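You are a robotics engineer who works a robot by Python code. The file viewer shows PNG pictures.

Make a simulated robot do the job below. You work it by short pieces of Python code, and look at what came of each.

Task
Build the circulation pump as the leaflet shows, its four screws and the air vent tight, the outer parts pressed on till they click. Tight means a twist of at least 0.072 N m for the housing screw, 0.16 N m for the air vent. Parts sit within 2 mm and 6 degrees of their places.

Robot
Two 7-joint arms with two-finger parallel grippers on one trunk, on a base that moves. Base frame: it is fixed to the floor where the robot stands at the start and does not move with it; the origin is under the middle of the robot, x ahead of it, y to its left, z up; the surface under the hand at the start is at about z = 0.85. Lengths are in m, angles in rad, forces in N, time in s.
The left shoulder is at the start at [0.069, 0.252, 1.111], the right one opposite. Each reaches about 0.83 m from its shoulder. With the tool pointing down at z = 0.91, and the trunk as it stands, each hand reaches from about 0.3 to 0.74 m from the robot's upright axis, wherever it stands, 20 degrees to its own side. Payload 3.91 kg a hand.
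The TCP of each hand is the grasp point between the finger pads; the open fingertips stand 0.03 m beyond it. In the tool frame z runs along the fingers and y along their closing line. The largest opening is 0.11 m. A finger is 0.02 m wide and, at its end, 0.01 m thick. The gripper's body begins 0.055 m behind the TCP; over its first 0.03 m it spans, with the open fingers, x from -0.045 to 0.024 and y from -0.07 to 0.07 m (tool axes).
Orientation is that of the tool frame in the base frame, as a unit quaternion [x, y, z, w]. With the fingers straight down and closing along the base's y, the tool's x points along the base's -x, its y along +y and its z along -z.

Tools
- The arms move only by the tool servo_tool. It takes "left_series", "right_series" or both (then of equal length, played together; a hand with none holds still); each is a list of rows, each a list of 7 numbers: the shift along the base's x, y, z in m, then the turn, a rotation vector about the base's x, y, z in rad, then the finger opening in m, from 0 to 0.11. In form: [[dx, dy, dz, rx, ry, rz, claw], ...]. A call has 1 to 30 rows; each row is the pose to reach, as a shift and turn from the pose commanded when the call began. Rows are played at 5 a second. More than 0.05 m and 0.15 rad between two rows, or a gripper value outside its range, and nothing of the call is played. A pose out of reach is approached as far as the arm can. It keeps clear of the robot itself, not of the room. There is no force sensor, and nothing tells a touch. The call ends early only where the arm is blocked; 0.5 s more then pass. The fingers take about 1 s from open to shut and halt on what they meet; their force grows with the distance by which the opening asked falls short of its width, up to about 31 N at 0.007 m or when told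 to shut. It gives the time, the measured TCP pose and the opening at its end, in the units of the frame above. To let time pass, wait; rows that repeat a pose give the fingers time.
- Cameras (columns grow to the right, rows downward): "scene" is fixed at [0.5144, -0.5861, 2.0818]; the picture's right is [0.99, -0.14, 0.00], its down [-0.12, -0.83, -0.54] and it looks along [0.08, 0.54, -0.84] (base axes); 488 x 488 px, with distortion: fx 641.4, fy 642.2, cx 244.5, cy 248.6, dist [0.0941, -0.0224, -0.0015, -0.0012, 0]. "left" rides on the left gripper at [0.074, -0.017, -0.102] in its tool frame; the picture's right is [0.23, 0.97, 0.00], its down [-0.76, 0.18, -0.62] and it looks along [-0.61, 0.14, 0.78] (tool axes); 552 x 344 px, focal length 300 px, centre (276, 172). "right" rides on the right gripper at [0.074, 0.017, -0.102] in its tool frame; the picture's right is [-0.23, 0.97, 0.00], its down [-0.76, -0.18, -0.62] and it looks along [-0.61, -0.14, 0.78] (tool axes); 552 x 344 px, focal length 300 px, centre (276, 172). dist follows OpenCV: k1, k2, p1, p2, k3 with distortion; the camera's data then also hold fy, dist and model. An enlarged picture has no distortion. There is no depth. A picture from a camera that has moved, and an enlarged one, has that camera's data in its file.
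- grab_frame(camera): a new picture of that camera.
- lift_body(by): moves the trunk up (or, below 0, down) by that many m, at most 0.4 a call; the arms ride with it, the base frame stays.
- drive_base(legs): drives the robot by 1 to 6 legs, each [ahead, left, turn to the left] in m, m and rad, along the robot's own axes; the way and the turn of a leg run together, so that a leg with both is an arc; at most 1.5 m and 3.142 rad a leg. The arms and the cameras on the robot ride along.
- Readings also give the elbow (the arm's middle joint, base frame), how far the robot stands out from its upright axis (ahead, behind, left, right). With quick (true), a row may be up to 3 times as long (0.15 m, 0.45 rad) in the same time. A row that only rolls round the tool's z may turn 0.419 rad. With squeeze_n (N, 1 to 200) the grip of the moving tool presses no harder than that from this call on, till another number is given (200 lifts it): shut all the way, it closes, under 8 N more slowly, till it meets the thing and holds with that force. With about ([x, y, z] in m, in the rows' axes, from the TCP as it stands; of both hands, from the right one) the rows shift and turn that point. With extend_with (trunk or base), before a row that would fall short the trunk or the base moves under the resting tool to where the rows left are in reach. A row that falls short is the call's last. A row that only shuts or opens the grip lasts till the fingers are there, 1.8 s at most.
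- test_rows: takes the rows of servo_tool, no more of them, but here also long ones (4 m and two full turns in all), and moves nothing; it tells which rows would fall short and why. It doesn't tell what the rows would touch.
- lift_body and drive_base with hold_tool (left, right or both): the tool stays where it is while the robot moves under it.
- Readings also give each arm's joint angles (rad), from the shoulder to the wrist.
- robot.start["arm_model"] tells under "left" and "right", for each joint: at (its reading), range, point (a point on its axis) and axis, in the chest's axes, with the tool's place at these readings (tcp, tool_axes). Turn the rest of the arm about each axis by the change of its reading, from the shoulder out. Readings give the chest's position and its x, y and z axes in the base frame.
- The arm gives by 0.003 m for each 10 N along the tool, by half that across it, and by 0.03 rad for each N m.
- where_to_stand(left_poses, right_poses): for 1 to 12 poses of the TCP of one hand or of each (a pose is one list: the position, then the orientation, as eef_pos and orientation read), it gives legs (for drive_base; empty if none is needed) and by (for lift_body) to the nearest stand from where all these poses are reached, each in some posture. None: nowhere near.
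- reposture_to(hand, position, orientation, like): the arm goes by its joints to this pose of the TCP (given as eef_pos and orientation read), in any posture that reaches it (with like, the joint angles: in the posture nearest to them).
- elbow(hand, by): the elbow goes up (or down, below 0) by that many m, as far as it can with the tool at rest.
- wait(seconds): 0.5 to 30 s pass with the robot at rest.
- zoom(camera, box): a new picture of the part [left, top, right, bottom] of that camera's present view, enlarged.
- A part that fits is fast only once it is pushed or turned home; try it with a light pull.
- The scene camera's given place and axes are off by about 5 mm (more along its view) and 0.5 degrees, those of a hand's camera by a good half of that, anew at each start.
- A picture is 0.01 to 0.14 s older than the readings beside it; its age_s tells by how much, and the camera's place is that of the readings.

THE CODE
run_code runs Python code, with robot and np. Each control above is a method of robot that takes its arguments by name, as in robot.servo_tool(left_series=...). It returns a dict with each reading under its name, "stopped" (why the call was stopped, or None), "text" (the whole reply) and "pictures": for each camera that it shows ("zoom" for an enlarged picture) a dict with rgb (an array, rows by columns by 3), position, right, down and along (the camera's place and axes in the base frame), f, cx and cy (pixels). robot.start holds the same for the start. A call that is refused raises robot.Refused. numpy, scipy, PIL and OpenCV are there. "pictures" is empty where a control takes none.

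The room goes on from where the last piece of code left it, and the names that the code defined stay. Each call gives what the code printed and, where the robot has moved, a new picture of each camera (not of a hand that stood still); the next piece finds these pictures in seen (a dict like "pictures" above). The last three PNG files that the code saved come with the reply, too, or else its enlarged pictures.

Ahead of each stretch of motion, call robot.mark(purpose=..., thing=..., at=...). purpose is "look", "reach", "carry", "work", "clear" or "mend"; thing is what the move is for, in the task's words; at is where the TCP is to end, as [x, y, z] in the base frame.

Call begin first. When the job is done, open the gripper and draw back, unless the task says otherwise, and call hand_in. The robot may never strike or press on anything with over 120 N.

Request:
begin()

```text
The code runs in /workdir/runs/start0.
t: 0.0
left_eef_pos: [0.3675, 0.3542, 1.1317]
left_orientation: [-0.001, 1.0, 0.0, 0.0]
left_width: 0.1101
left_joint angles: [0.318, 2.054, 0.632, 2.065, 2.187, -1.674, 0.73]
left_elbow: [0.125, 0.5372, 1.2761]
right_eef_pos: [0.4314, -0.0139, 1.204]
right_orientation: [0.001, 1.0, 0.0, 0.0]
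right_width: 0.1099
right_joint angles: [2.485, 0.173, -1.215, 1.456, -1.18, 2.011, -1.695]
right_elbow: [0.3691, -0.2818, 1.2527]
trunk travel left (down, up): [-0.375, 0.139]
robot x, y, heading: [0.0003, -0.003, 0.001]
stands out: [0.48, 0.3, 0.618, 0.353]
chest position: [0.0513, -0.0001, 1.1197]
chest axes: [[0.8749, 0.0, -0.4843], [0.0, 1.0, 0.0], [0.4843, 0.0, 0.8749]]
at 0 s; pictures: scene, right, left
```

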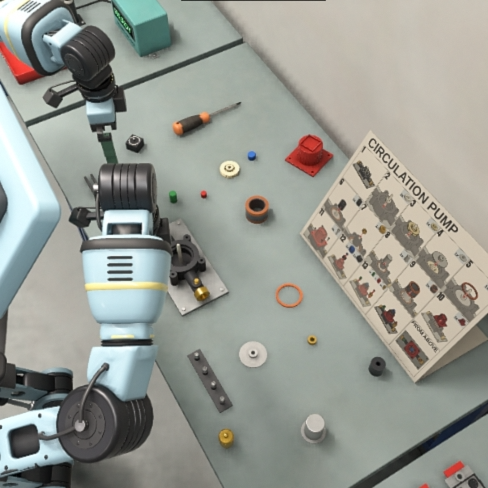

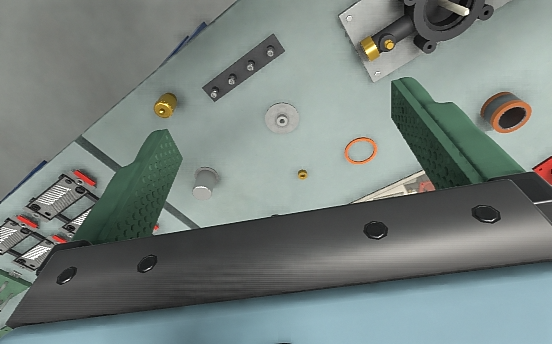

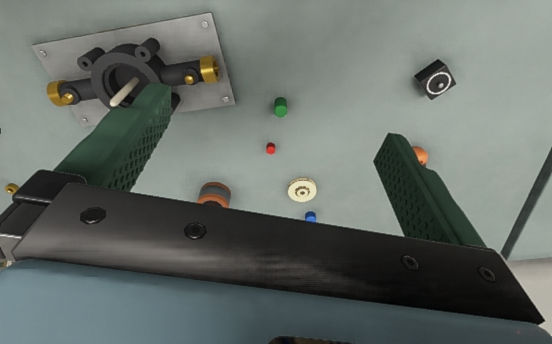

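```python
import numpy as np, cv2, json
from PIL import Image
print(robot.start.keys())
print(robot.start['text'] if 'text' in robot.start else '')
for k,v in robot.start['pictures'].items():
    print(k,{a:b for a,b in v.items() if a!='rgb'})
print(robot.start['arm_model'])
r=robot.zoom(camera='scene',box=[295,125,488,385])
print(r['text']); print({a:b for a,b in r['pictures']['zoom'].items() if a!='rgb'}, r['pictures']['zoom']['rgb'].shape)
```

```text
dict_keys(['stopped', 'text', 't', 'left_eef_pos', 'left_orientation', 'left_width', 'left_joint angles', 'left_elbow', 'right_eef_pos', 'right_orientation', 'right_width', 'right_joint angles', 'right_elbow', 'trunk travel left (down, up)', 'robot x, y, heading', 'stands out', 'chest position', 'chest axes', 'pictures', 'arm_model'])
t: 0.0
left_eef_pos: [0.3675, 0.3542, 1.1317]
left_orientation: [-0.001, 1.0, 0.0, 0.0]
left_width: 0.1101
left_joint angles: [0.318, 2.054, 0.632, 2.065, 2.187, -1.674, 0.73]
left_elbow: [0.125, 0.5372, 1.2761]
right_eef_pos: [0.4314, -0.0139, 1.204]
right_orientation: [0.001, 1.0, 0.0, 0.0]
right_width: 0.1099
right_joint angles: [2.485, 0.173, -1.215, 1.456, -1.18, 2.011, -1.695]
right_elbow: [0.3691, -0.2818, 1.2527]
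trunk travel left (down, up): [-0.375, 0.139]
robot x, y, heading: [0.0003, -0.003, 0.001]
stands out: [0.48, 0.3, 0.618, 0.353]
chest position: [0.0513, -0.0001, 1.1197]
chest axes: [[0.8749, 0.0, -0.4843], [0.0, 1.0, 0.0], [0.4843, 0.0, 0.8749]]
scene {'position': array([ 0.5144, -0.5861,  2.0818]), 'right': array([ 0.99  , -0.1409,  0.    ]), 'down': array([-0.1182, -0.831 , -0.5436]), 'along': array([ 0.0766,  0.5382, -0.8393]), 'f': 641.4, 'cx': 244.5, 'cy': 248.6, 'fy': 642.2, 'dist': array([ 0.0941, -0.0224, -0.0015, -0.0012,  0.    ]), 'model': 'radial', 'age_s': 0.092}
right {'position': array([0.3586, 0.0039, 1.3061]), 'right': array([0.2268, 0.9739, 0.    ]), 'down': array([ 0.7612, -0.1772,  0.6237]), 'along': array([ 0.6075, -0.1415, -0.7816]), 'f': 300.3, 'cx': 276.0, 'cy': 172.0, 'age_s': 0.113}
left {'position': array([0.2938, 0.3391, 1.2352]), 'right': array([-2.293e-01,  9.733e-01, -5.000e-04]), 'down': array([0.7609, 0.1796, 0.6235]), 'along': array([ 0.6069,  0.1426, -0.7818]), 'f': 300.3, 'cx': 276.0, 'cy': 172.0, 'age_s': 0.092}
{'left': {'at': [0.318, 2.05478, 0.63181, 2.06525, 2.18655, -1.67342, 0.72937], 'range': [[-1.15192, 2.96706], [-0.40143, 2.56563], [-2.56563, 2.56563], [0.03491, 2.51327], [-2.86234, 2.86234], [-2.00713, 2.00713], [-3.00197, 3.00197]], 'point': [[0.02, 0.182, 0.0], [0.02, 0.252, 0.0], [0.0055, 0.3404, 0.0441], [-0.0103, 0.5383, 0.1696], [0.0534, 0.4927, 0.2361], [0.1787, 0.3544, 0.33], [0.2053, 0.3544, 0.2819]], 'axis': [[0.0, -1.0, 0.0], [0.9498, 0.0, 0.3127], [0.1455, -0.8851, -0.442], [0.7843, 0.3755, -0.4938], [-0.5999, 0.6619, -0.4494], [-0.582, -0.7465, -0.3225], [-0.4847, 0.0, 0.8747]], 'slides': [False, False, False, False, False, False, False], 'tcp': [0.2708, 0.3544, 0.1638], 'tool_axes': [[-0.8747, -0.0013, -0.4847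], [-0.0012, 1.0, -0.0006], [0.4847, 0.0, -0.8747]]}, 'right': {'at': [2.48535, 0.17226, -1.21545, 1.45648, -1.17984, 2.00992, -1.69524], 'range': [[-1.15192, 2.96706], [-0.40143, 2.56563], [-2.56563, 2.56563], [0.03491, 2.51327], [-2.86234, 2.86234], [-2.00713, 2.00713], [-3.00197, 3.00197]], 'point': [[0.02, -0.182, 0.0], [0.02, -0.252, 0.0], [0.08, -0.2691, 0.0779], [0.2147, -0.2813, 0.27], [0.2227, -0.2013, 0.334], [0.2001, -0.0137, 0.4231], [0.2268, -0.0137, 0.375]], 'axis': [[0.0, -1.0, 0.0], [0.7923, 0.0, -0.6102], [0.6012, -0.1713, 0.7805], [-0.7791, -0.3428, 0.5248], [-0.1079, 0.8981, 0.4264], [-0.8678, 0.1242, -0.4812], [0.4849, 0.0001, -0.8745]], 'slides': [False, False, False, False, False, False, False], 'tcp': [0.2923, -0.0137, 0.2569], 'tool_axes': [[-0.8745, 0.0001, -0.4849], [0.0, 1.0, 0.0001], [0.4849, 0.0001, -0.8745]]}}
1.89 times; it has an f, cx and cy of its own
{'position': array([ 0.5144, -0.5861,  2.0818]), 'right': array([ 0.99  , -0.1409,  0.    ]), 'down': array([-0.1182, -0.831 , -0.5436]), 'along': array([ 0.0766,  0.5382, -0.8393]), 'f': 1210.4, 'cx': 26.8, 'cy': 231.7, 'age_s': 0.092} (488, 488, 3)
at 0 s; pictures: 002_zoom.png
```

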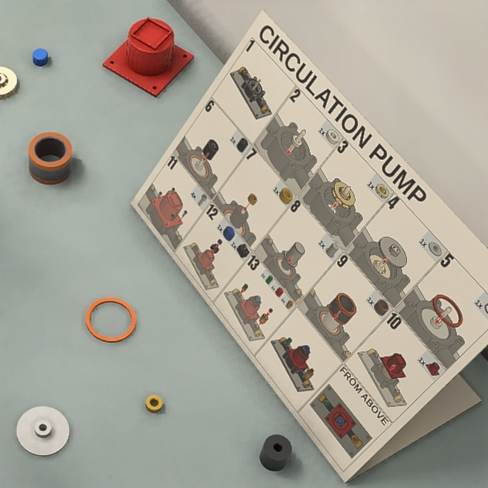

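```python
import os
def ray(p,u,v):
    if 'dist' in p and p.get('dist') is not None and np.any(p['dist']):
        K=np.array([[p['f'],0,p['cx']],[0,p.get('fy',p['f']),p['cy']],[0,0,1]])
        x,y=cv2.undistortPoints(np.array([[[u,v]]],float),K,np.array(p['dist']))[0,0]
    else:
        x=(u-p['cx'])/p['f']; y=(v-p['cy'])/p.get('fy',p['f'])
    d=p['along']+x*p['right']+y*p['down']
    return np.array(p['position']),d/np.linalg.norm(d)
def hit(p,u,v,z):
    o,d=ray(p,u,v); return o+d*(z-o[2])/d[2]
def proj(p,P):
    P=np.asarray(P,float); q=P-p['position']
    x=q@p['right']/(q@p['along']); y=q@p['down']/(q@p['along'])
    if 'dist' in p and p.get('dist') is not None:
        k1,k2,p1,p2,k3=p['dist']; r2=x*x+y*y; k=1+k1*r2+k2*r2**2+k3*r2**3
        x,y=x*k+2*p1*x*y+p2*(r2+2*x*x), y*k+p1*(r2+2*y*y)+2*p2*x*y
    return np.stack([p['cx']+p['f']*x,p['cy']+p.get('fy',p['f'])*y],-1)
def Z(cam,box):
    return robot.zoom(camera=cam,box=[float(b) for b in box])['pictures']['zoom']
def save(a,n): Image.fromarray(np.asarray(a).astype(np.uint8)).save(n)
S0=robot.start['pictures']['scene']; R0=robot.start['pictures']['right']; L0=robot.start['pictures']['left']
# corners of the leaflet
zp=r['pictures']['zoom']
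bl=hit(zp,131,206,0.85); br=hit(zp,346,482,0.85); print(bl,br)
tiles=[]
for x0 in range(295,488,65):
    for y0 in range(120,390,65):
        x1=min(x0,488-81)
        tiles.append(Z('scene',[x1,y0,x1+81,y0+81]))
print(len(tiles), tiles[0]['f'])
```

```text
[0.75895117 0.22301057 0.85      ] [ 0.91981943 -0.16001763  0.85      ]
15 3878.2
at 0 s; pictures: 015_zoom.png, 016_zoom.png, 017_zoom.png
```

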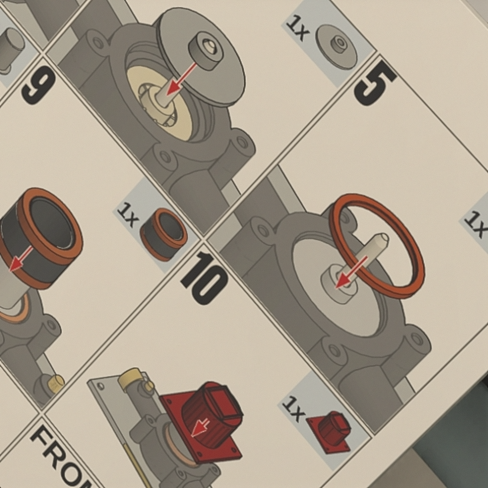

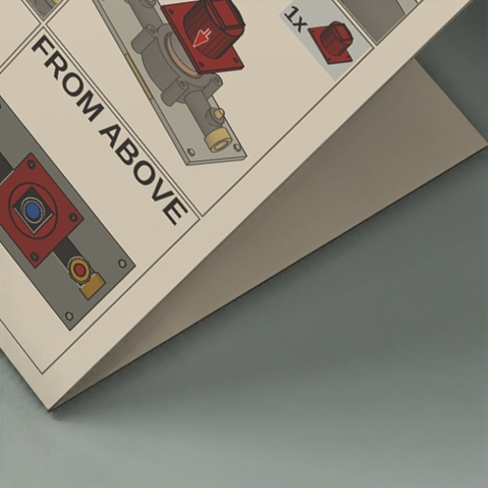

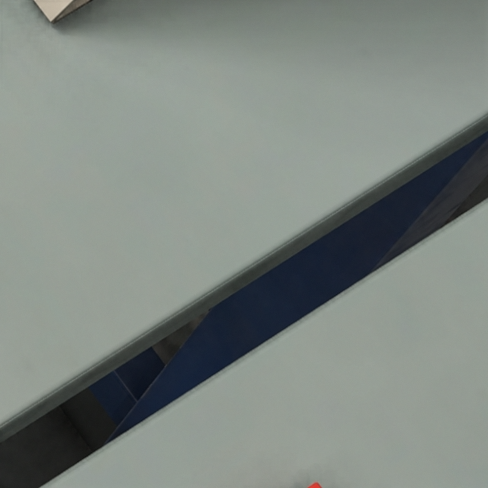

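```python
def rect(tiles,O,ex,ey,W,H,res):
    xs=np.arange(0,W,res); ys=np.arange(0,H,res)
    P=O+xs[None,:,None]*ex+ys[:,None,None]*ey
    out=np.zeros(P.shape); best=np.full(P.shape[:2],-1e9)
    for t in tiles:
        uv=proj(t,P).astype(np.float32); h,w=t['rgb'].shape[:2]
        m=np.minimum(np.minimum(uv[...,0],w-1-uv[...,0]),np.minimum(uv[...,1],h-1-uv[...,1]))
        im=cv2.remap(t['rgb'],uv[...,0],uv[...,1],cv2.INTER_CUBIC)
        k=(m>best)&(m>0); out[k]=im[k]; best[k]=m[k]
    return out.astype(np.uint8)
ex=(br-bl); W=np.linalg.norm(ex); ex/=W
o,d=ray(zp,263,11); t=((bl-o)@ex)/(d@ex); tl=o+t*d; print(tl,W)
ey=bl-tl; H=np.linalg.norm(ey); ey/=H; print(H)
leaf=rect(tiles,tl,ex,ey,W,H,0.00025)
save(leaf,'leaf.png'); print(leaf.shape)
```

```text
[0.89561581 0.28040844 1.11328798] 0.4154385628936215
0.30214615017617225
(1209, 1662, 3)
at 0 s; pictures: leaf.png
```

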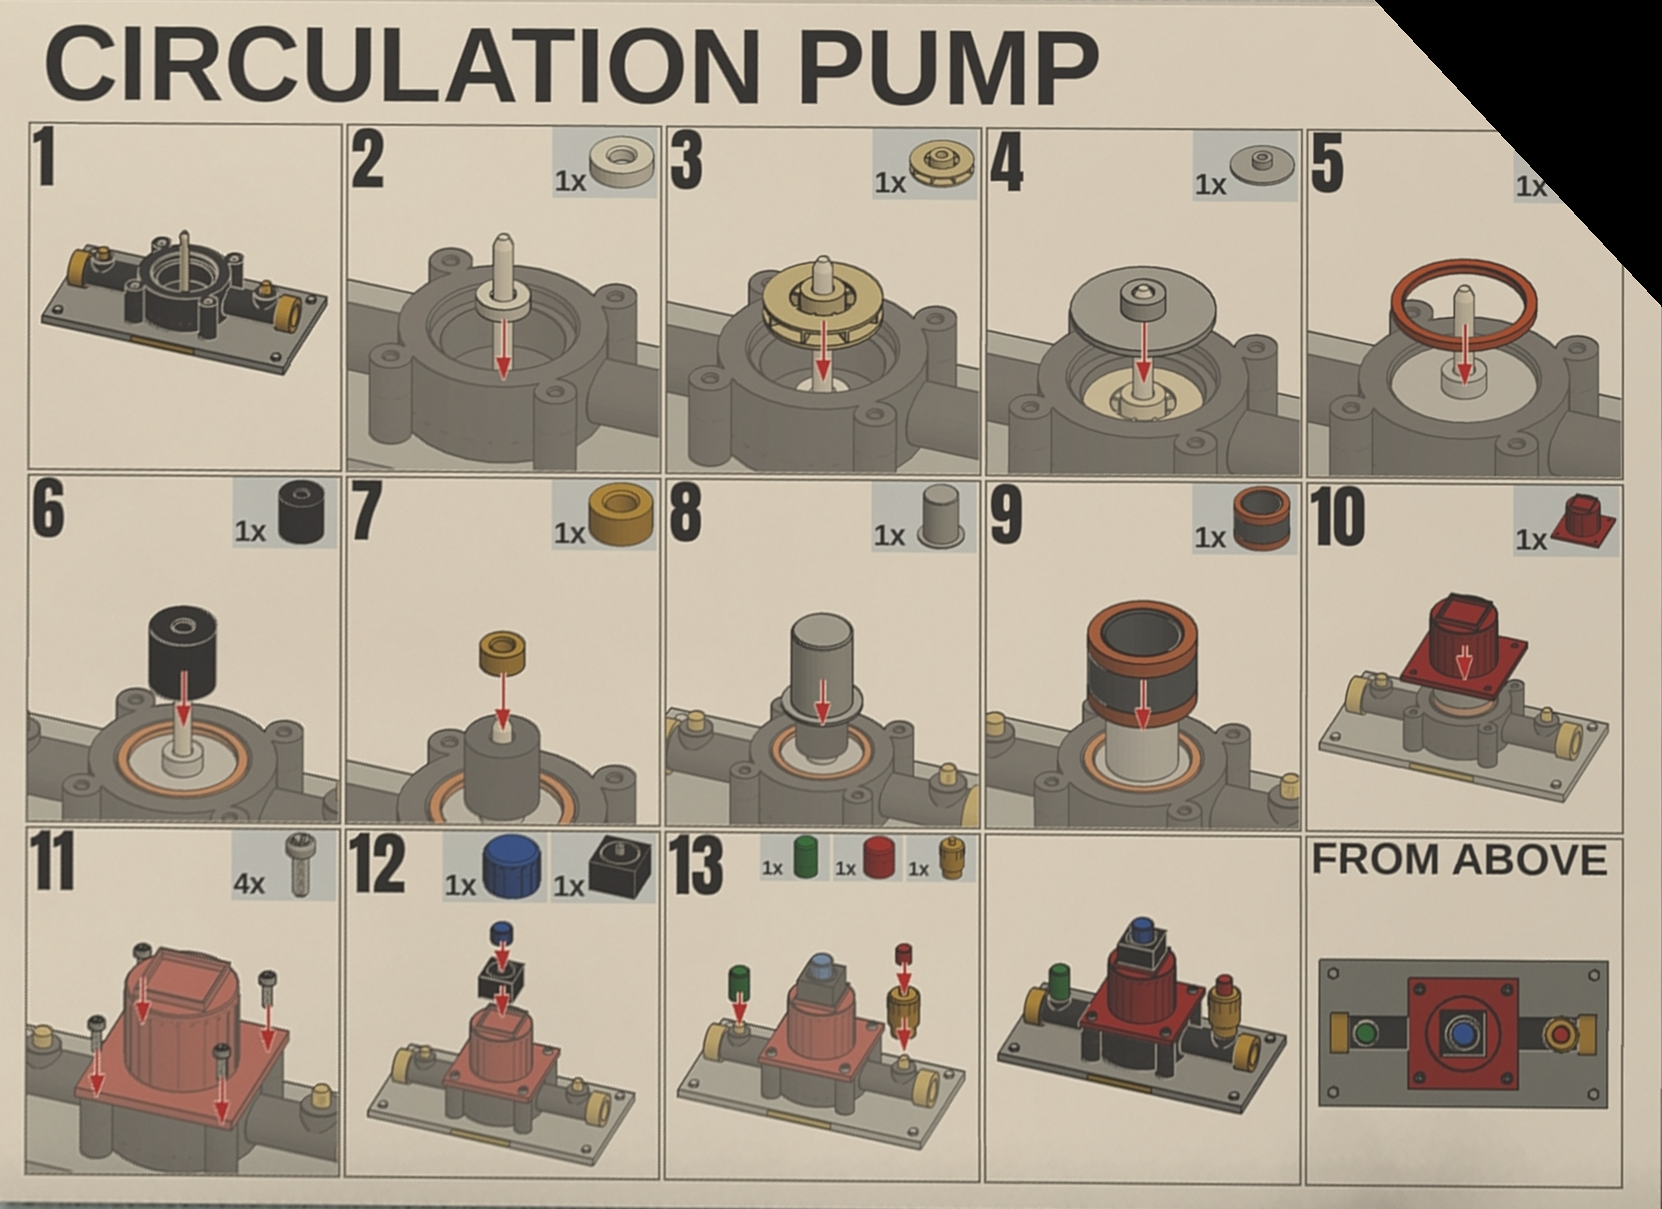

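```python
tt=[]
for x0 in range(70,400,70):
    for y0 in range(80,440,70):
        y1=min(y0,488-81)
        tt.append(Z('scene',[x0,y1,x0+81,y1+81]))
# top-down view: right = -y, down = -x
top=rect(tt,np.array([0.95,0.75,0.85]),np.array([0,-1.,0]),np.array([-1.,0,0]),1.1,0.75,0.0006)
save(top,'top.png')
save(cv2.resize(leaf[830:1190,20:990],None,fx=1.8,fy=1.8,interpolation=cv2.INTER_CUBIC),'l1.png')
save(cv2.resize(leaf[830:1190,980:1630],None,fx=2.5,fy=2.5,interpolation=cv2.INTER_CUBIC),'l2.png')
```

```text
at 0 s; pictures: top.png, l1.png, l2.png
```

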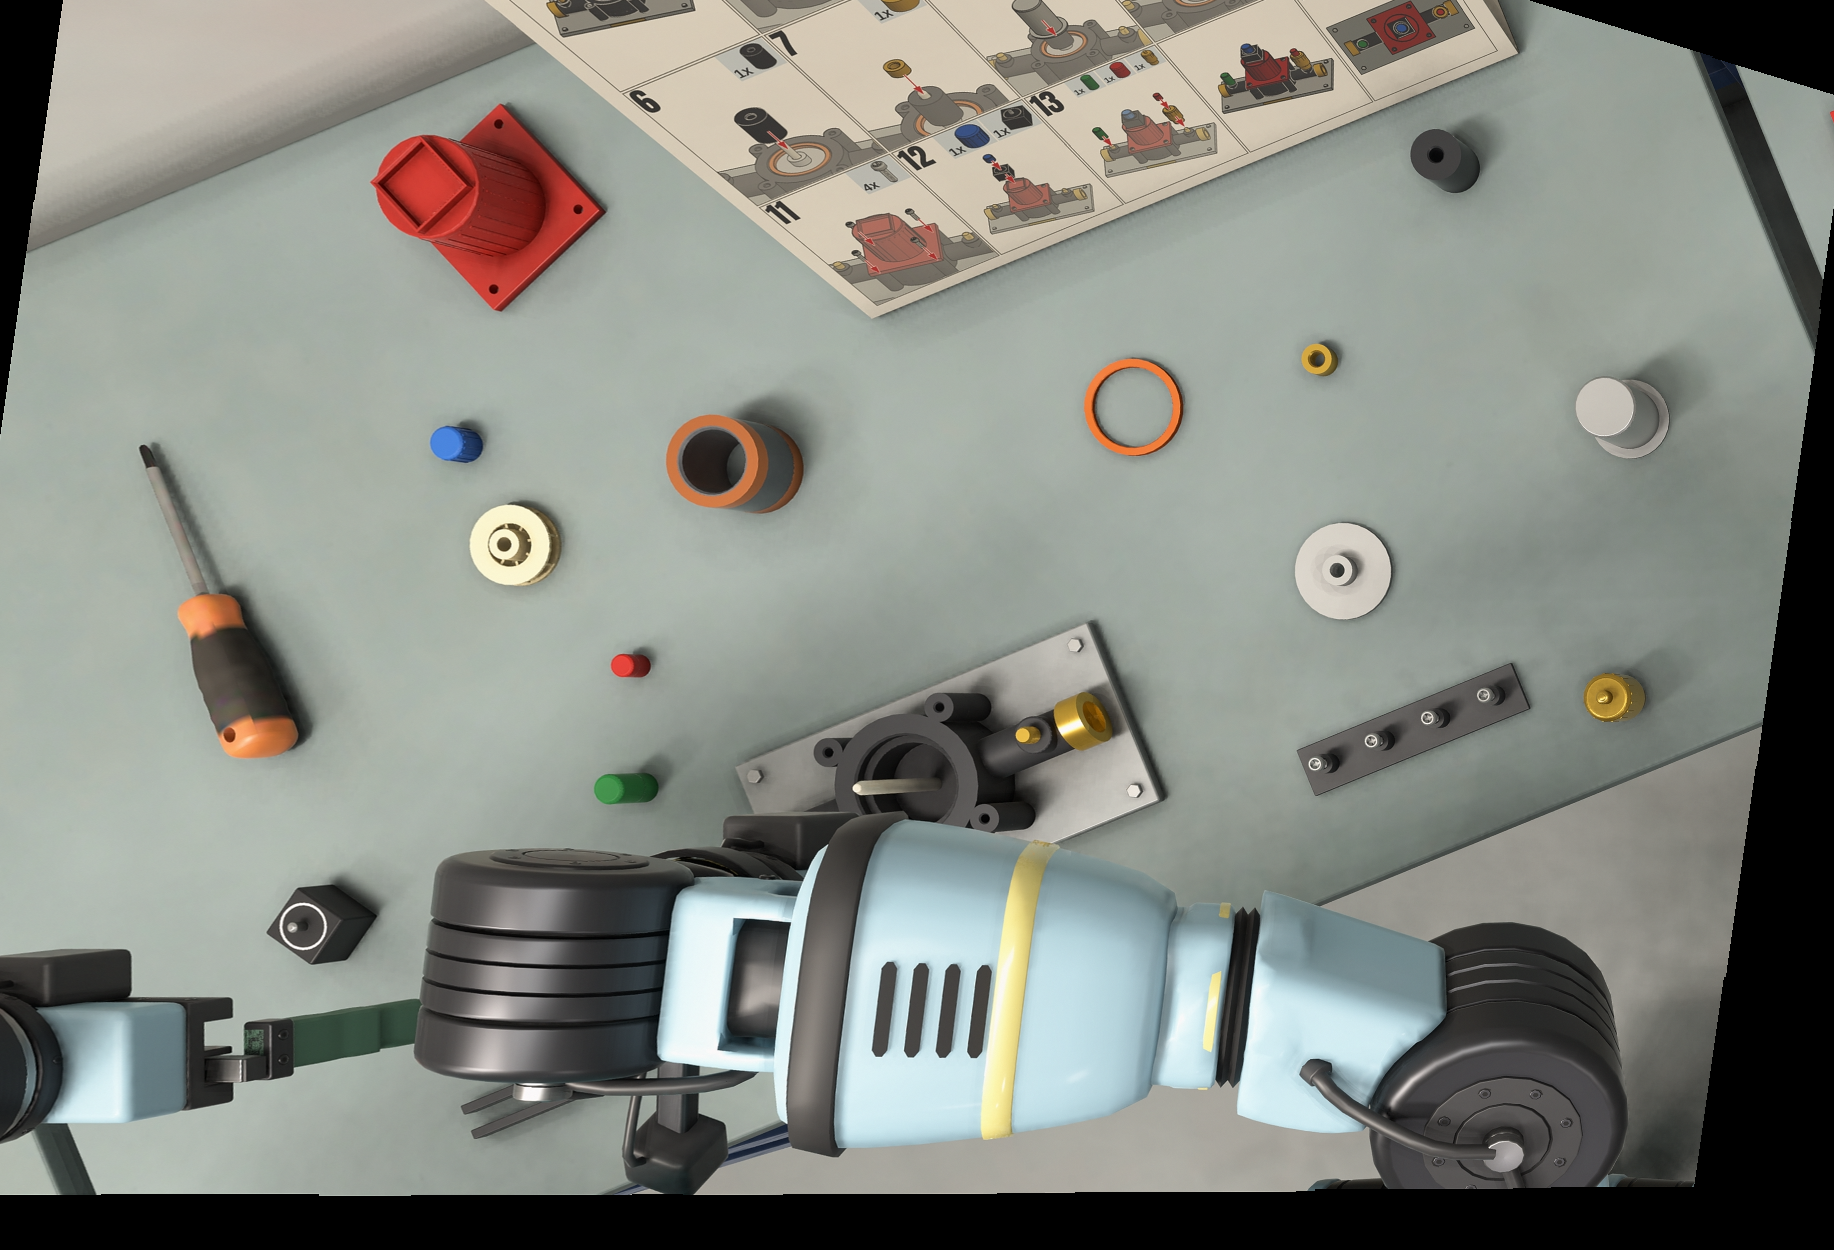

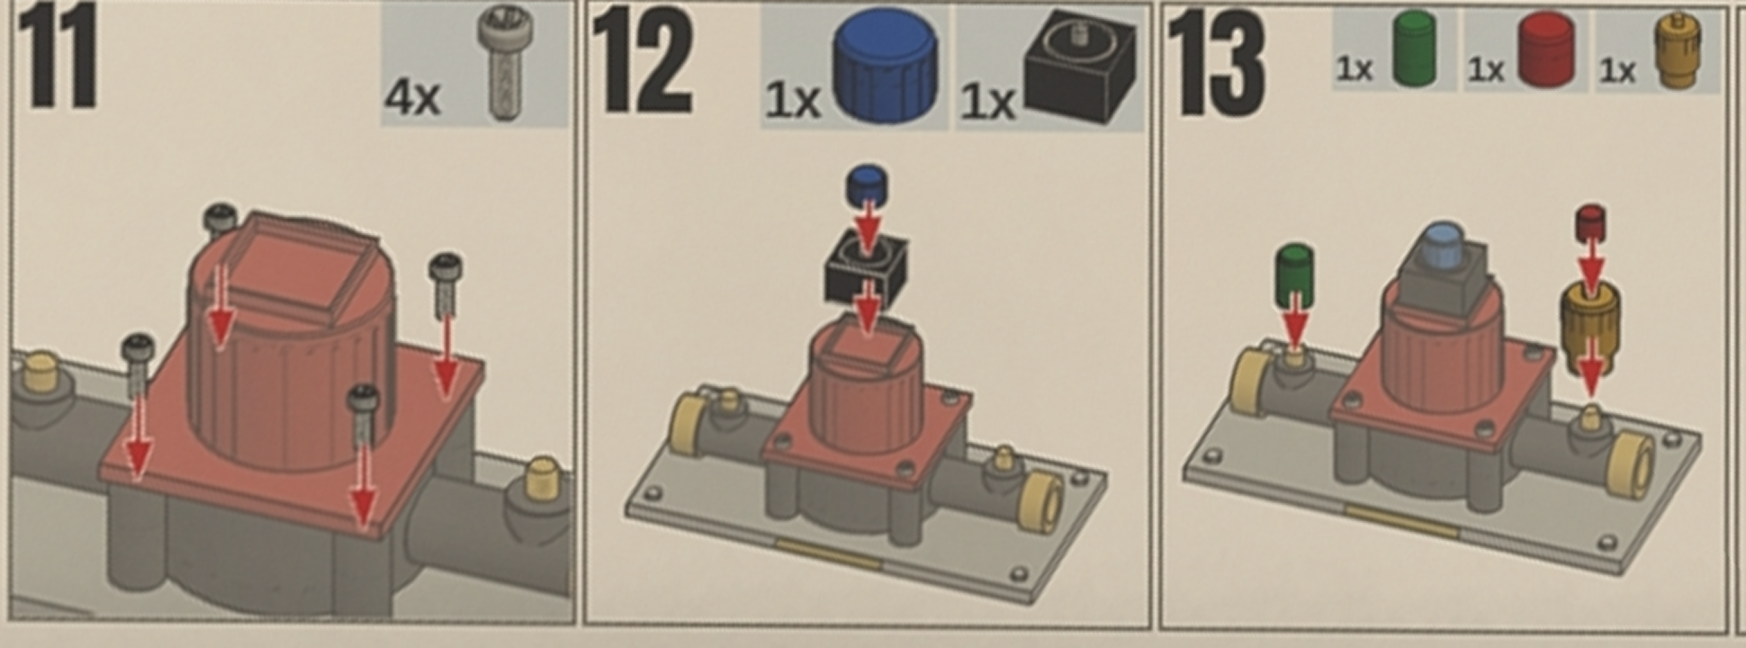

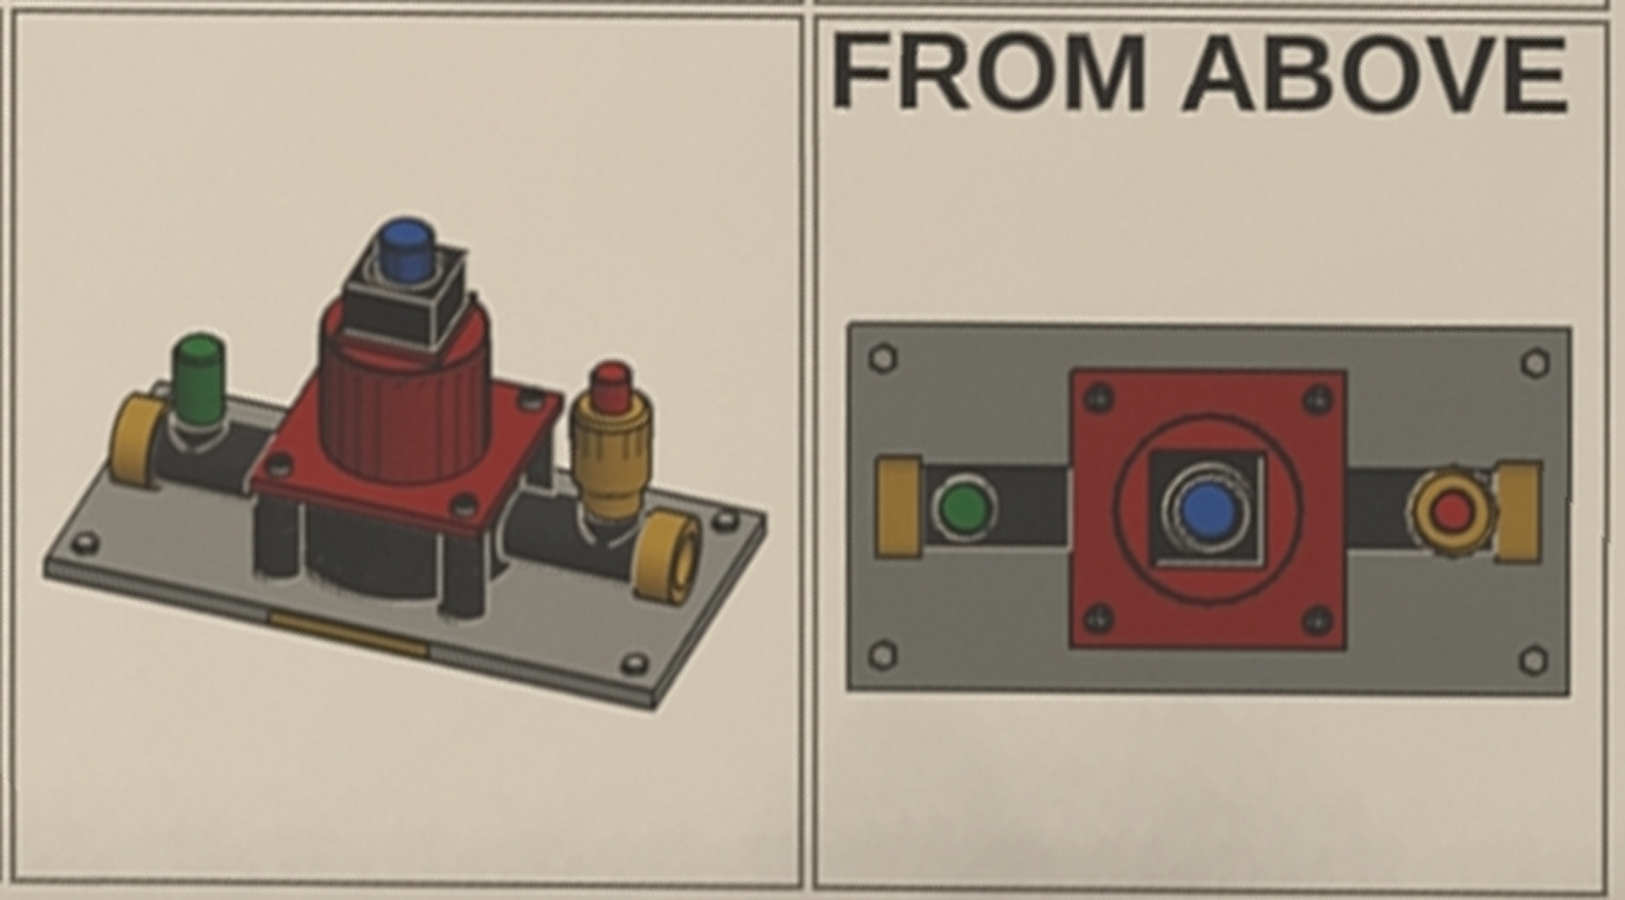

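```python
def mosaic(cam,box,k=3,step=None):
    # returns list of tiles
    p=robot.grab_frame(camera=cam)['pictures'][cam]; h,w=p['rgb'].shape[:2]
    tw,th=w/k,h/k; out=[]
    nx=int(np.ceil((box[2]-box[0]-tw)/(tw*0.9)))+1; ny=int(np.ceil((box[3]-box[1]-th)/(th*0.9)))+1
    for x in np.linspace(box[0],max(box[0],box[2]-tw),max(nx,1)):
        for y in np.linspace(box[1],max(box[1],box[3]-th),max(ny,1)):
            out.append(Z(cam,[x,y,x+tw,y+th]))
    return out
tL0=mosaic('left',[0,0,552,240],4); tR0=mosaic('right',[0,0,552,240],4)
print(tL0[0]['rgb'].shape,tL0[0]['f'])
save(rect(tL0,np.array([0.95,0.75,0.85]),np.array([0,-1.,0]),np.array([-1.,0,0]),1.1,0.75,0.0006),'topL.png')
save(rect(tR0,np.array([0.95,0.75,0.85]),np.array([0,-1.,0]),np.array([-1.,0,0]),1.1,0.75,0.0006),'topR.png')
save(Z('scene',[60,150,160,250])['rgb'],'z.png')
```

```text
(344, 552, 3) 1201.3
at 0 s; pictures: topL.png, topR.png, z.png
```

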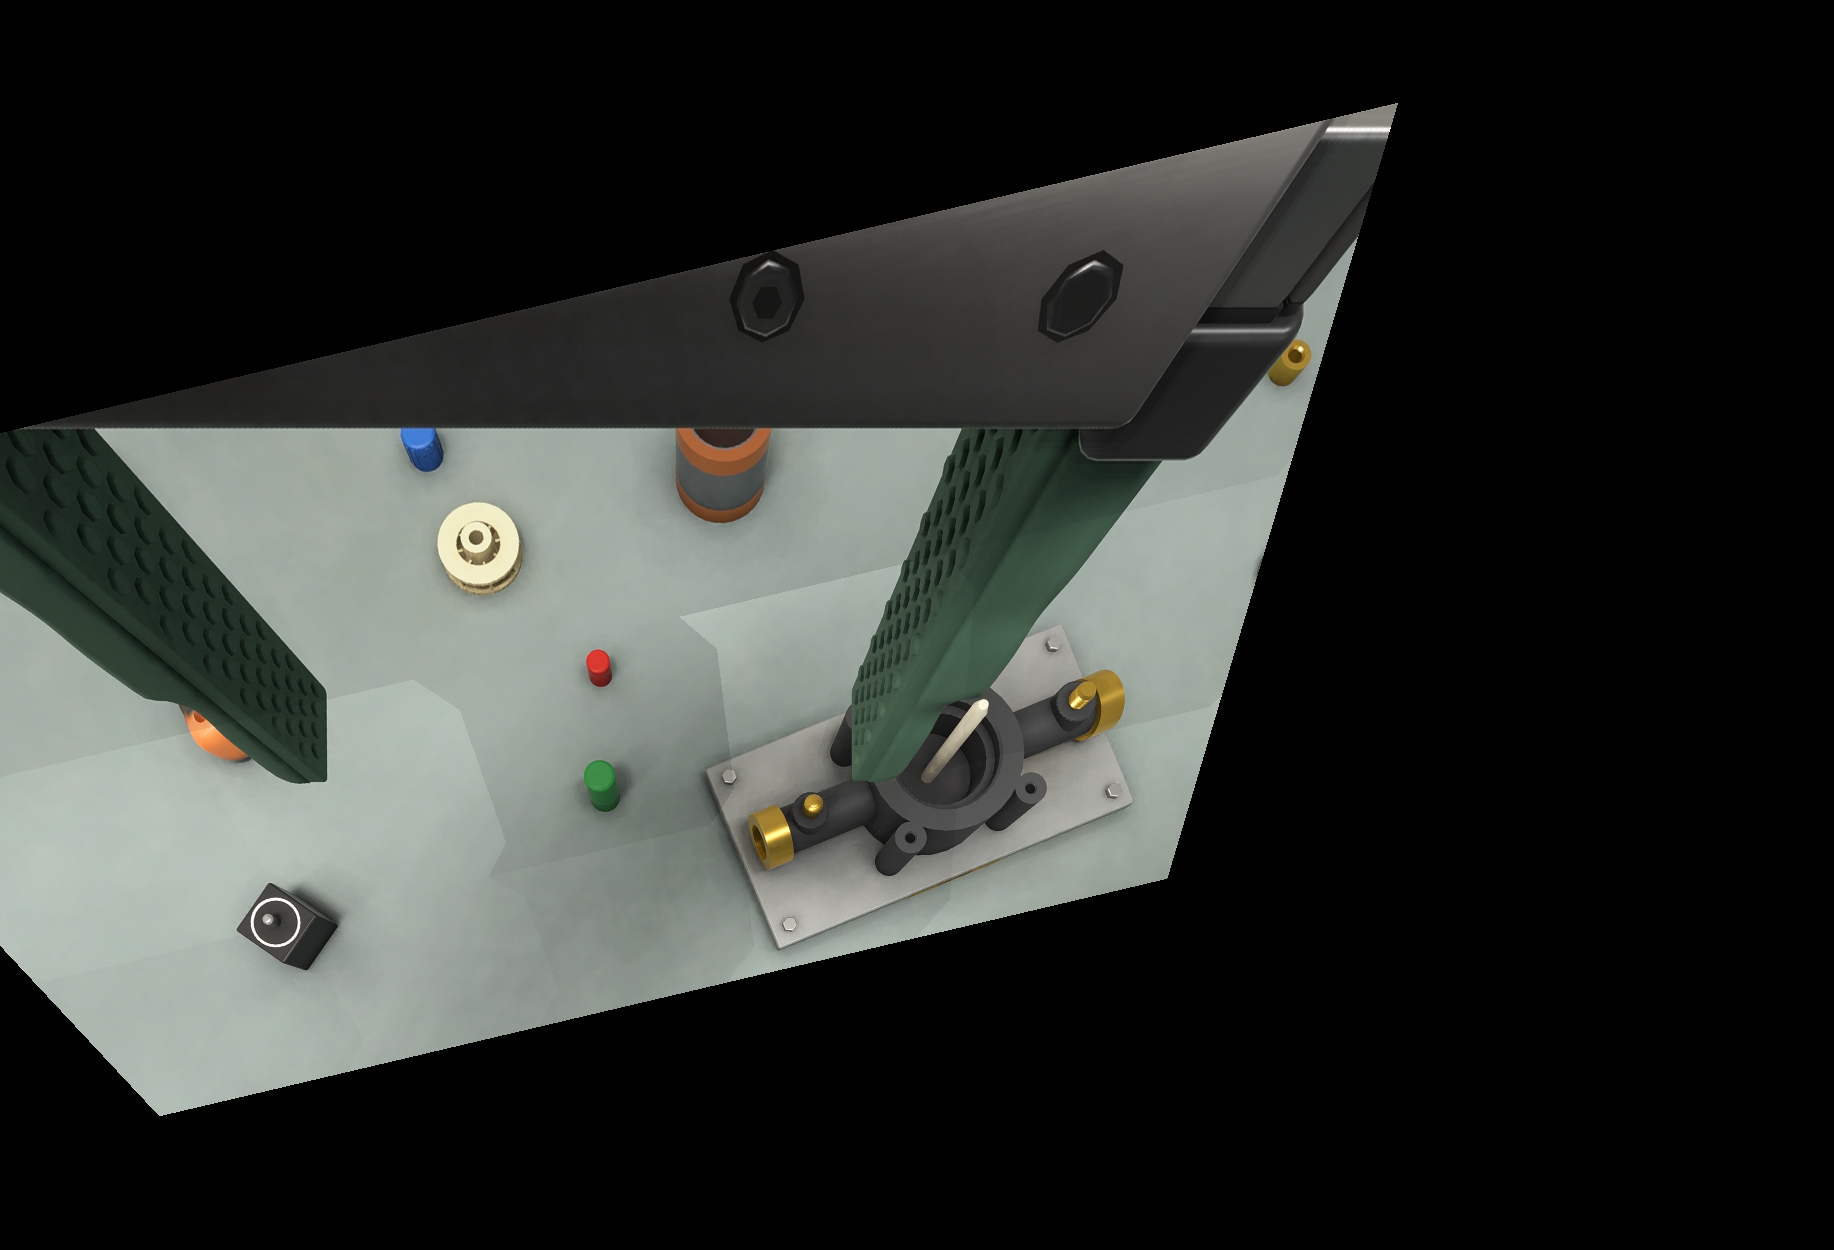

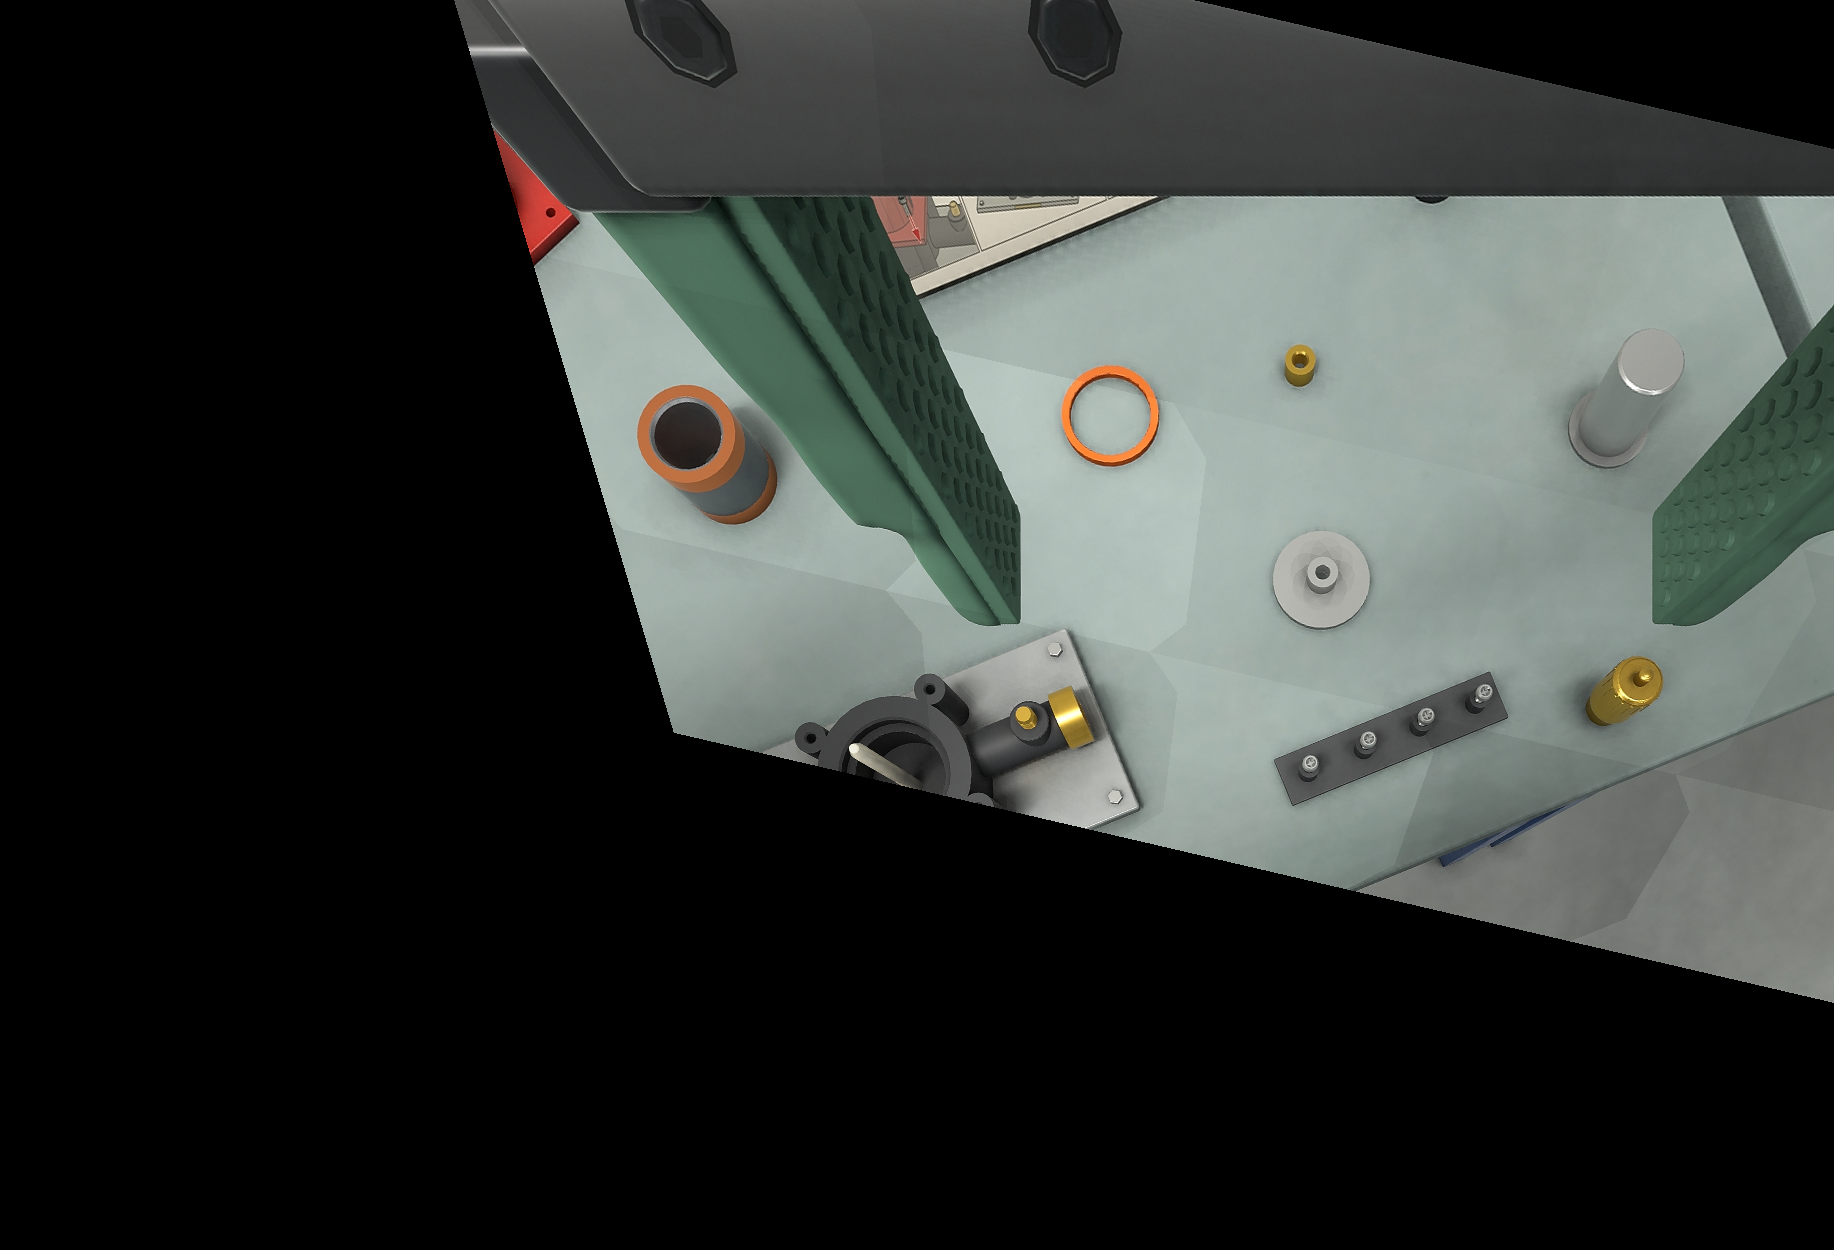

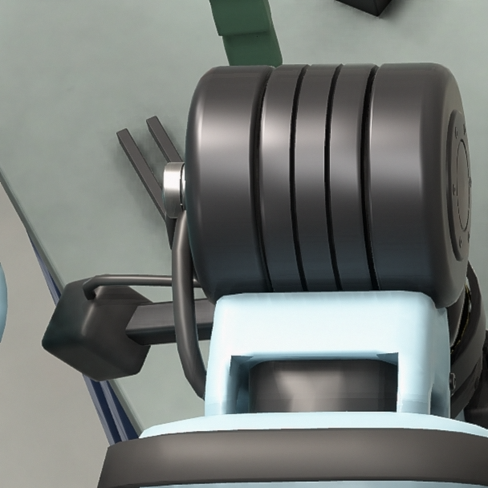

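```python
from scipy.spatial.transform import Rotation as Rot
from scipy.optimize import least_squares
def Rdown(yaw): return Rot.from_euler('z',yaw)*Rot.from_quat([0,1,0,0])
def pose(p,yaw): return list(map(float,p))+list(map(float,Rdown(yaw).as_quat()))
P=dict(pump=[0.475,0.185],plate=[0.60,-0.045],ring=[0.70,0.085],rotor=[0.85,-0.11],bush=[0.72,-0.03],can=[0.69,-0.21],screw=[0.51,-0.09],vent=[0.52,-0.21],
 imp=[0.62,0.46],stator=[0.665,0.32],housing=[0.82,0.47],knob=[0.68,0.495],red=[0.545,0.39],green=[0.47,0.39],box=[0.385,0.57],driver=[0.55,0.62])
st=robot.start
for h,names in (('right',['pump','plate','ring','rotor','bush','can','screw','vent']),('left',['pump','ring','imp','stator','housing','knob','red','green','box','driver'])):
    for n in names:
        d=np.array(P[n]+[0.95 if n=='pump' else 0.885])-st[h+'_eef_pos']
        r=robot.test_rows(**{h+'_series':[list(d)+[0,0,0,0.05]]})
        print(h,n,r['text'])
print(robot.where_to_stand(left_poses=[pose(P['housing']+[0.92],0.4),pose(P['pump']+[0.95],0.4),pose(P['box']+[0.89],0.4)],right_poses=[pose(P['rotor']+[0.89],0),pose(P['pump']+[0.95],0.4)])['text'])
```

```text
right pump right hand would fall short: row 1 (row 1: the arm would meet the robot's body; short by 0.058 m and 0.0 rad; no clear posture reaches the last pose from here; it does with the base 0.071 m ahead and 0.071 to the left; it does with the tool turned by [0.262, 0.0, 0.0] rad about the base axes; with extend_with the robot looks for a place from which the rows are in reach)
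right plate every row is in reach
right ring right hand would fall short: row 1 (row 1: the arm would meet the robot's body; short by 0.131 m and 0.0 rad; no clear posture reaches the last pose from here; it does with the base 0.2 m ahead and 0.0 to the left; with extend_with the robot looks for a place from which the rows are in reach)
right rotor right hand would fall short: row 1 (row 1: the arm is stretched; short by 0.218 m and 0.0 rad; no clear posture reaches the last pose from here; it does with the base 0.2 m ahead and 0.0 to the left and the trunk moved by -0.15; with extend_with the robot looks for a place from which the rows are in reach)
right bush right hand would fall short: row 1 (row 1: the arm is stretched; short by 0.072 m and 0.0 rad; no clear posture reaches the last pose from here; it does with the base 0.1 m ahead and 0.0 to the left; with extend_with the robot looks for a place from which the rows are in reach)
right can every row is in reach
right screw every row is in reach
right vent every row is in reach
left pump every row is in reach
left ring left hand would fall short: row 1 (row 1: joint 2 at its end (1 is at the shoulder); short by 0.188 m and 0.0 rad; the last pose is in reach with the trunk moved by -0.1 m; with extend_with the robot looks for a place from which the rows are in reach)
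left imp every row is in reach
left stator left hand would fall short: row 1 (row 1: joint 1, 2 at its end (1 is at the shoulder); short by 0.008 m and 0.0 rad; another posture of the arm reaches the last pose; with extend_with the robot looks for a place from which the rows are in reach)
left housing left hand would fall short: row 1 (row 1: joint 2 at its end (1 is at the shoulder); short by 0.177 m and 0.0 rad; no clear posture reaches the last pose from here; it does with the base 0.2 m ahead and 0.0 to the left; with extend_with the robot looks for a place from which the rows are in reach)
left knob left hand would fall short: row 1 (row 1: joint 2 at its end (1 is at the shoulder); short by 0.028 m and 0.0 rad; the last pose is in reach with the trunk moved by -0.15 m; with extend_with the robot looks for a place from which the rows are in reach)
left red every row is in reach
left green every row is in reach
left box every row is in reach
left driver every row is in reach
legs: [[0.3, 0.075, 0.0], [0.0, 0.0, 0.262]]
by: 0.1
at 0 s; pictures: scene
```

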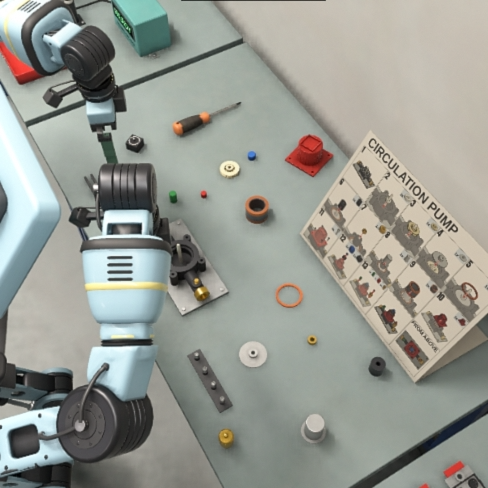

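```python
save(Z('scene',[0,288,200,488])['rgb'],'a.png')
save(Z('scene',[0,0,260,260])['rgb'],'b.png')
save(Z('right',[60,0,260,125])['rgb'],'c.png')
print(hit(S0,72,385,0.2),hit(S0,72,385,0.0),hit(S0,72,480,0.2))
```

```text
[0.09684373 0.20493818 0.2       ] [0.05246534 0.28901068 0.        ] [ 0.10075696 -0.07410545  0.2       ]
at 0 s; pictures: a.png, b.png, c.png
```

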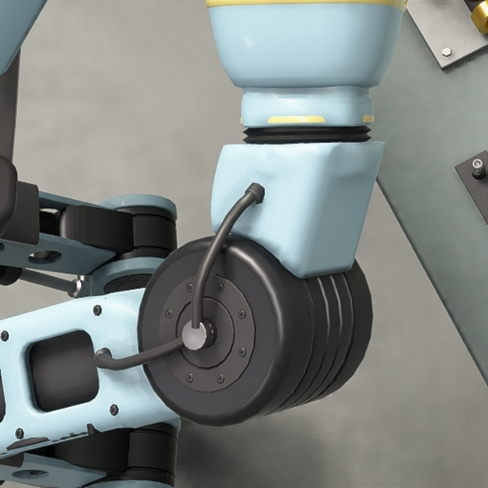

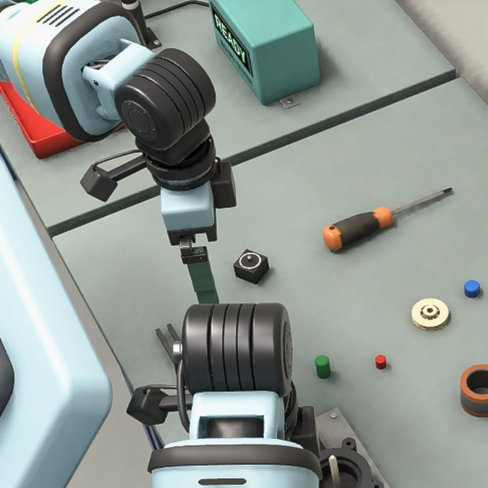

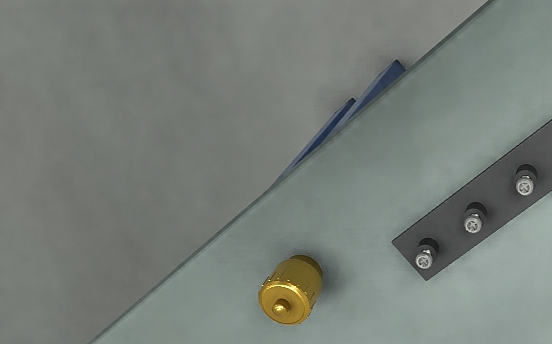

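```python
ST=dict(robot.start)
CMD={h:[np.array(ST[h+'_eef_pos'],float),Rot.from_quat(ST[h+'_orientation'])] for h in('left','right')}
GRIP={'left':0.11,'right':0.11}
LOG=[]
def upd(r):
    for k,v in r.items():
        if k not in('text','pictures'): ST[k]=v
    LOG.append({k:v for k,v in r.items() if k!='pictures'})
    return r
def meas(h): return np.array(ST[h+'_eef_pos'],float),Rot.from_quat(ST[h+'_orientation'])
def yawof(R):
    y=R.as_matrix()[:,1]; return np.arctan2(-y[0],y[1])
def show(h):
    p,R=meas(h); e=(p-CMD[h][0])*1000; er=(R*CMD[h][1].inv()).as_rotvec()*1000
    print(h,'t',ST['t'],'pos',p.round(4),'yaw %.3f'%yawof(R),'err mm',e.round(1),'mrad',er.round(0),'w',ST[h+'_width'],'q',np.round(ST[h+'_joint angles'],2),'stop:',ST.get('stopped'))
def path(h,wps,v=0.04,w=0.12,ease=True,nmin=1,start=None):
    """wps: list of (pos,Rot or None,grip or None); returns a list of (pos,Rot,grip), evenly paced, eased at the ends"""
    p,R=CMD[h] if start is None else start[:2]; g=GRIP[h] if start is None else start[2]; K=[(p,R,g)]
    for q in wps:
        q=list(q)+[None]*(3-len(q))
        K.append((K[-1][0] if q[0] is None else np.array(q[0],float),K[-1][1] if q[1] is None else q[1],K[-1][2] if q[2] is None else q[2]))
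    c=[max(np.linalg.norm(b[0]-a[0])/v,(b[1]*a[1].inv()).magnitude()/w,1e-6) for a,b in zip(K,K[1:])]
    T=sum(c); cs=np.r_[0,np.cumsum(c)]
    if ease and T>1.2:
        n=max(int(np.ceil(T+1.1)),nmin); wt=np.ones(n); wt[0]=0.55; wt[-1]=0.35
    else:
        n=max(int(np.ceil(T-1e-9)),nmin,1); wt=np.ones(n)
    s=np.cumsum(wt)/wt.sum()*T; out=[]
    for x in s:
        i=min(np.searchsorted(cs,x-1e-12)-1,len(c)-1); i=max(i,0); f=min(1,(x-cs[i])/c[i]); a,b=K[i],K[i+1]
        out.append((a[0]+f*(b[0]-a[0]),Rot.from_rotvec(f*(b[1]*a[1].inv()).as_rotvec())*a[1],a[2]+f*(b[2]-a[2])))
    return out
def torows(h,ps):
    p,R=CMD[h]; return [[float(x) for x in list(q[0]-p)+list((q[1]*R.inv()).as_rotvec())+[min(0.11,max(0,q[2]))]] for q in ps]
def play(left=None,right=None,quiet=False,**kw):
    S={h:list(s) for h,s in(('left',left),('right',right)) if s}
    n=max(len(s) for s in S.values())
    for h in S: S[h]+= [S[h][-1]]*(n-len(S[h]))
    for i in range(0,n,30):
        r=upd(robot.servo_tool(**{h+'_series':torows(h,S[h][i:i+30]) for h in S},**kw))
        for h in S:
            q=S[h][i:i+30][-1]; CMD[h]=[q[0].copy(),q[1]]; GRIP[h]=q[2]
        if r['stopped']:
            print('STOPPED',r['text']); break
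    if not quiet:
        for h in S: show(h)
    return r
def test(h,ps): 
    return robot.test_rows(**{h+'_series':torows(h,ps)})['text']
def mv(h,*wps,v=0.04,w=0.12,nmin=1,**kw): return play(**{h:path(h,wps,v,w,nmin=nmin)},**kw)
ps=path('right',[([0.42,-0.267,1.10],Rdown(0))]); print(test('right',ps))
robot.mark(purpose='look',thing='thrust washer hidden under the arm',at=[0.42,-0.267,1.10])
r=play(right=ps); print(r['text'])
```

```text
every row is in reach
right t 2.1 pos [ 0.4196 -0.2663  1.0993] yaw -0.002 err mm [-0.4  0.7 -0.7] mrad [ 2. -2. -2.] w 0.1099 q [ 2.48  0.99 -1.49  2.01 -1.18  1.84 -2.05] stop: None
t: 2.1
left_eef_pos: [0.3675, 0.3544, 1.1316]
left_orientation: [-0.001, 1.0, 0.0, 0.0]
left_width: 0.1101
left_joint angles: [0.316, 2.054, 0.63, 2.066, 2.185, -1.672, 0.73]
left_elbow: [0.1253, 0.5381, 1.2734]
right_eef_pos: [0.4196, -0.2663, 1.0993]
right_orientation: [0.001, 1.0, 0.001, 0.001]
right_width: 0.1099
right_joint angles: [2.482, 0.986, -1.492, 2.012, -1.178, 1.841, -2.053]
right_elbow: [0.2563, -0.5155, 1.1946]
right joints allow a turn about the tool's z of: [5.061, -0.873]
trunk travel left (down, up): [-0.375, 0.139]
robot x, y, heading: [0.0003, -0.003, 0.001]
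stands out: [0.47, 0.299, 0.618, 0.581]
chest position: [0.0512, 0.0008, 1.1204]
chest axes: [[0.8754, 0.0, -0.4833], [0.0, 1.0, -0.0001], [0.4833, 0.0001, 0.8754]]
at 2 s; pictures: scene, right
```

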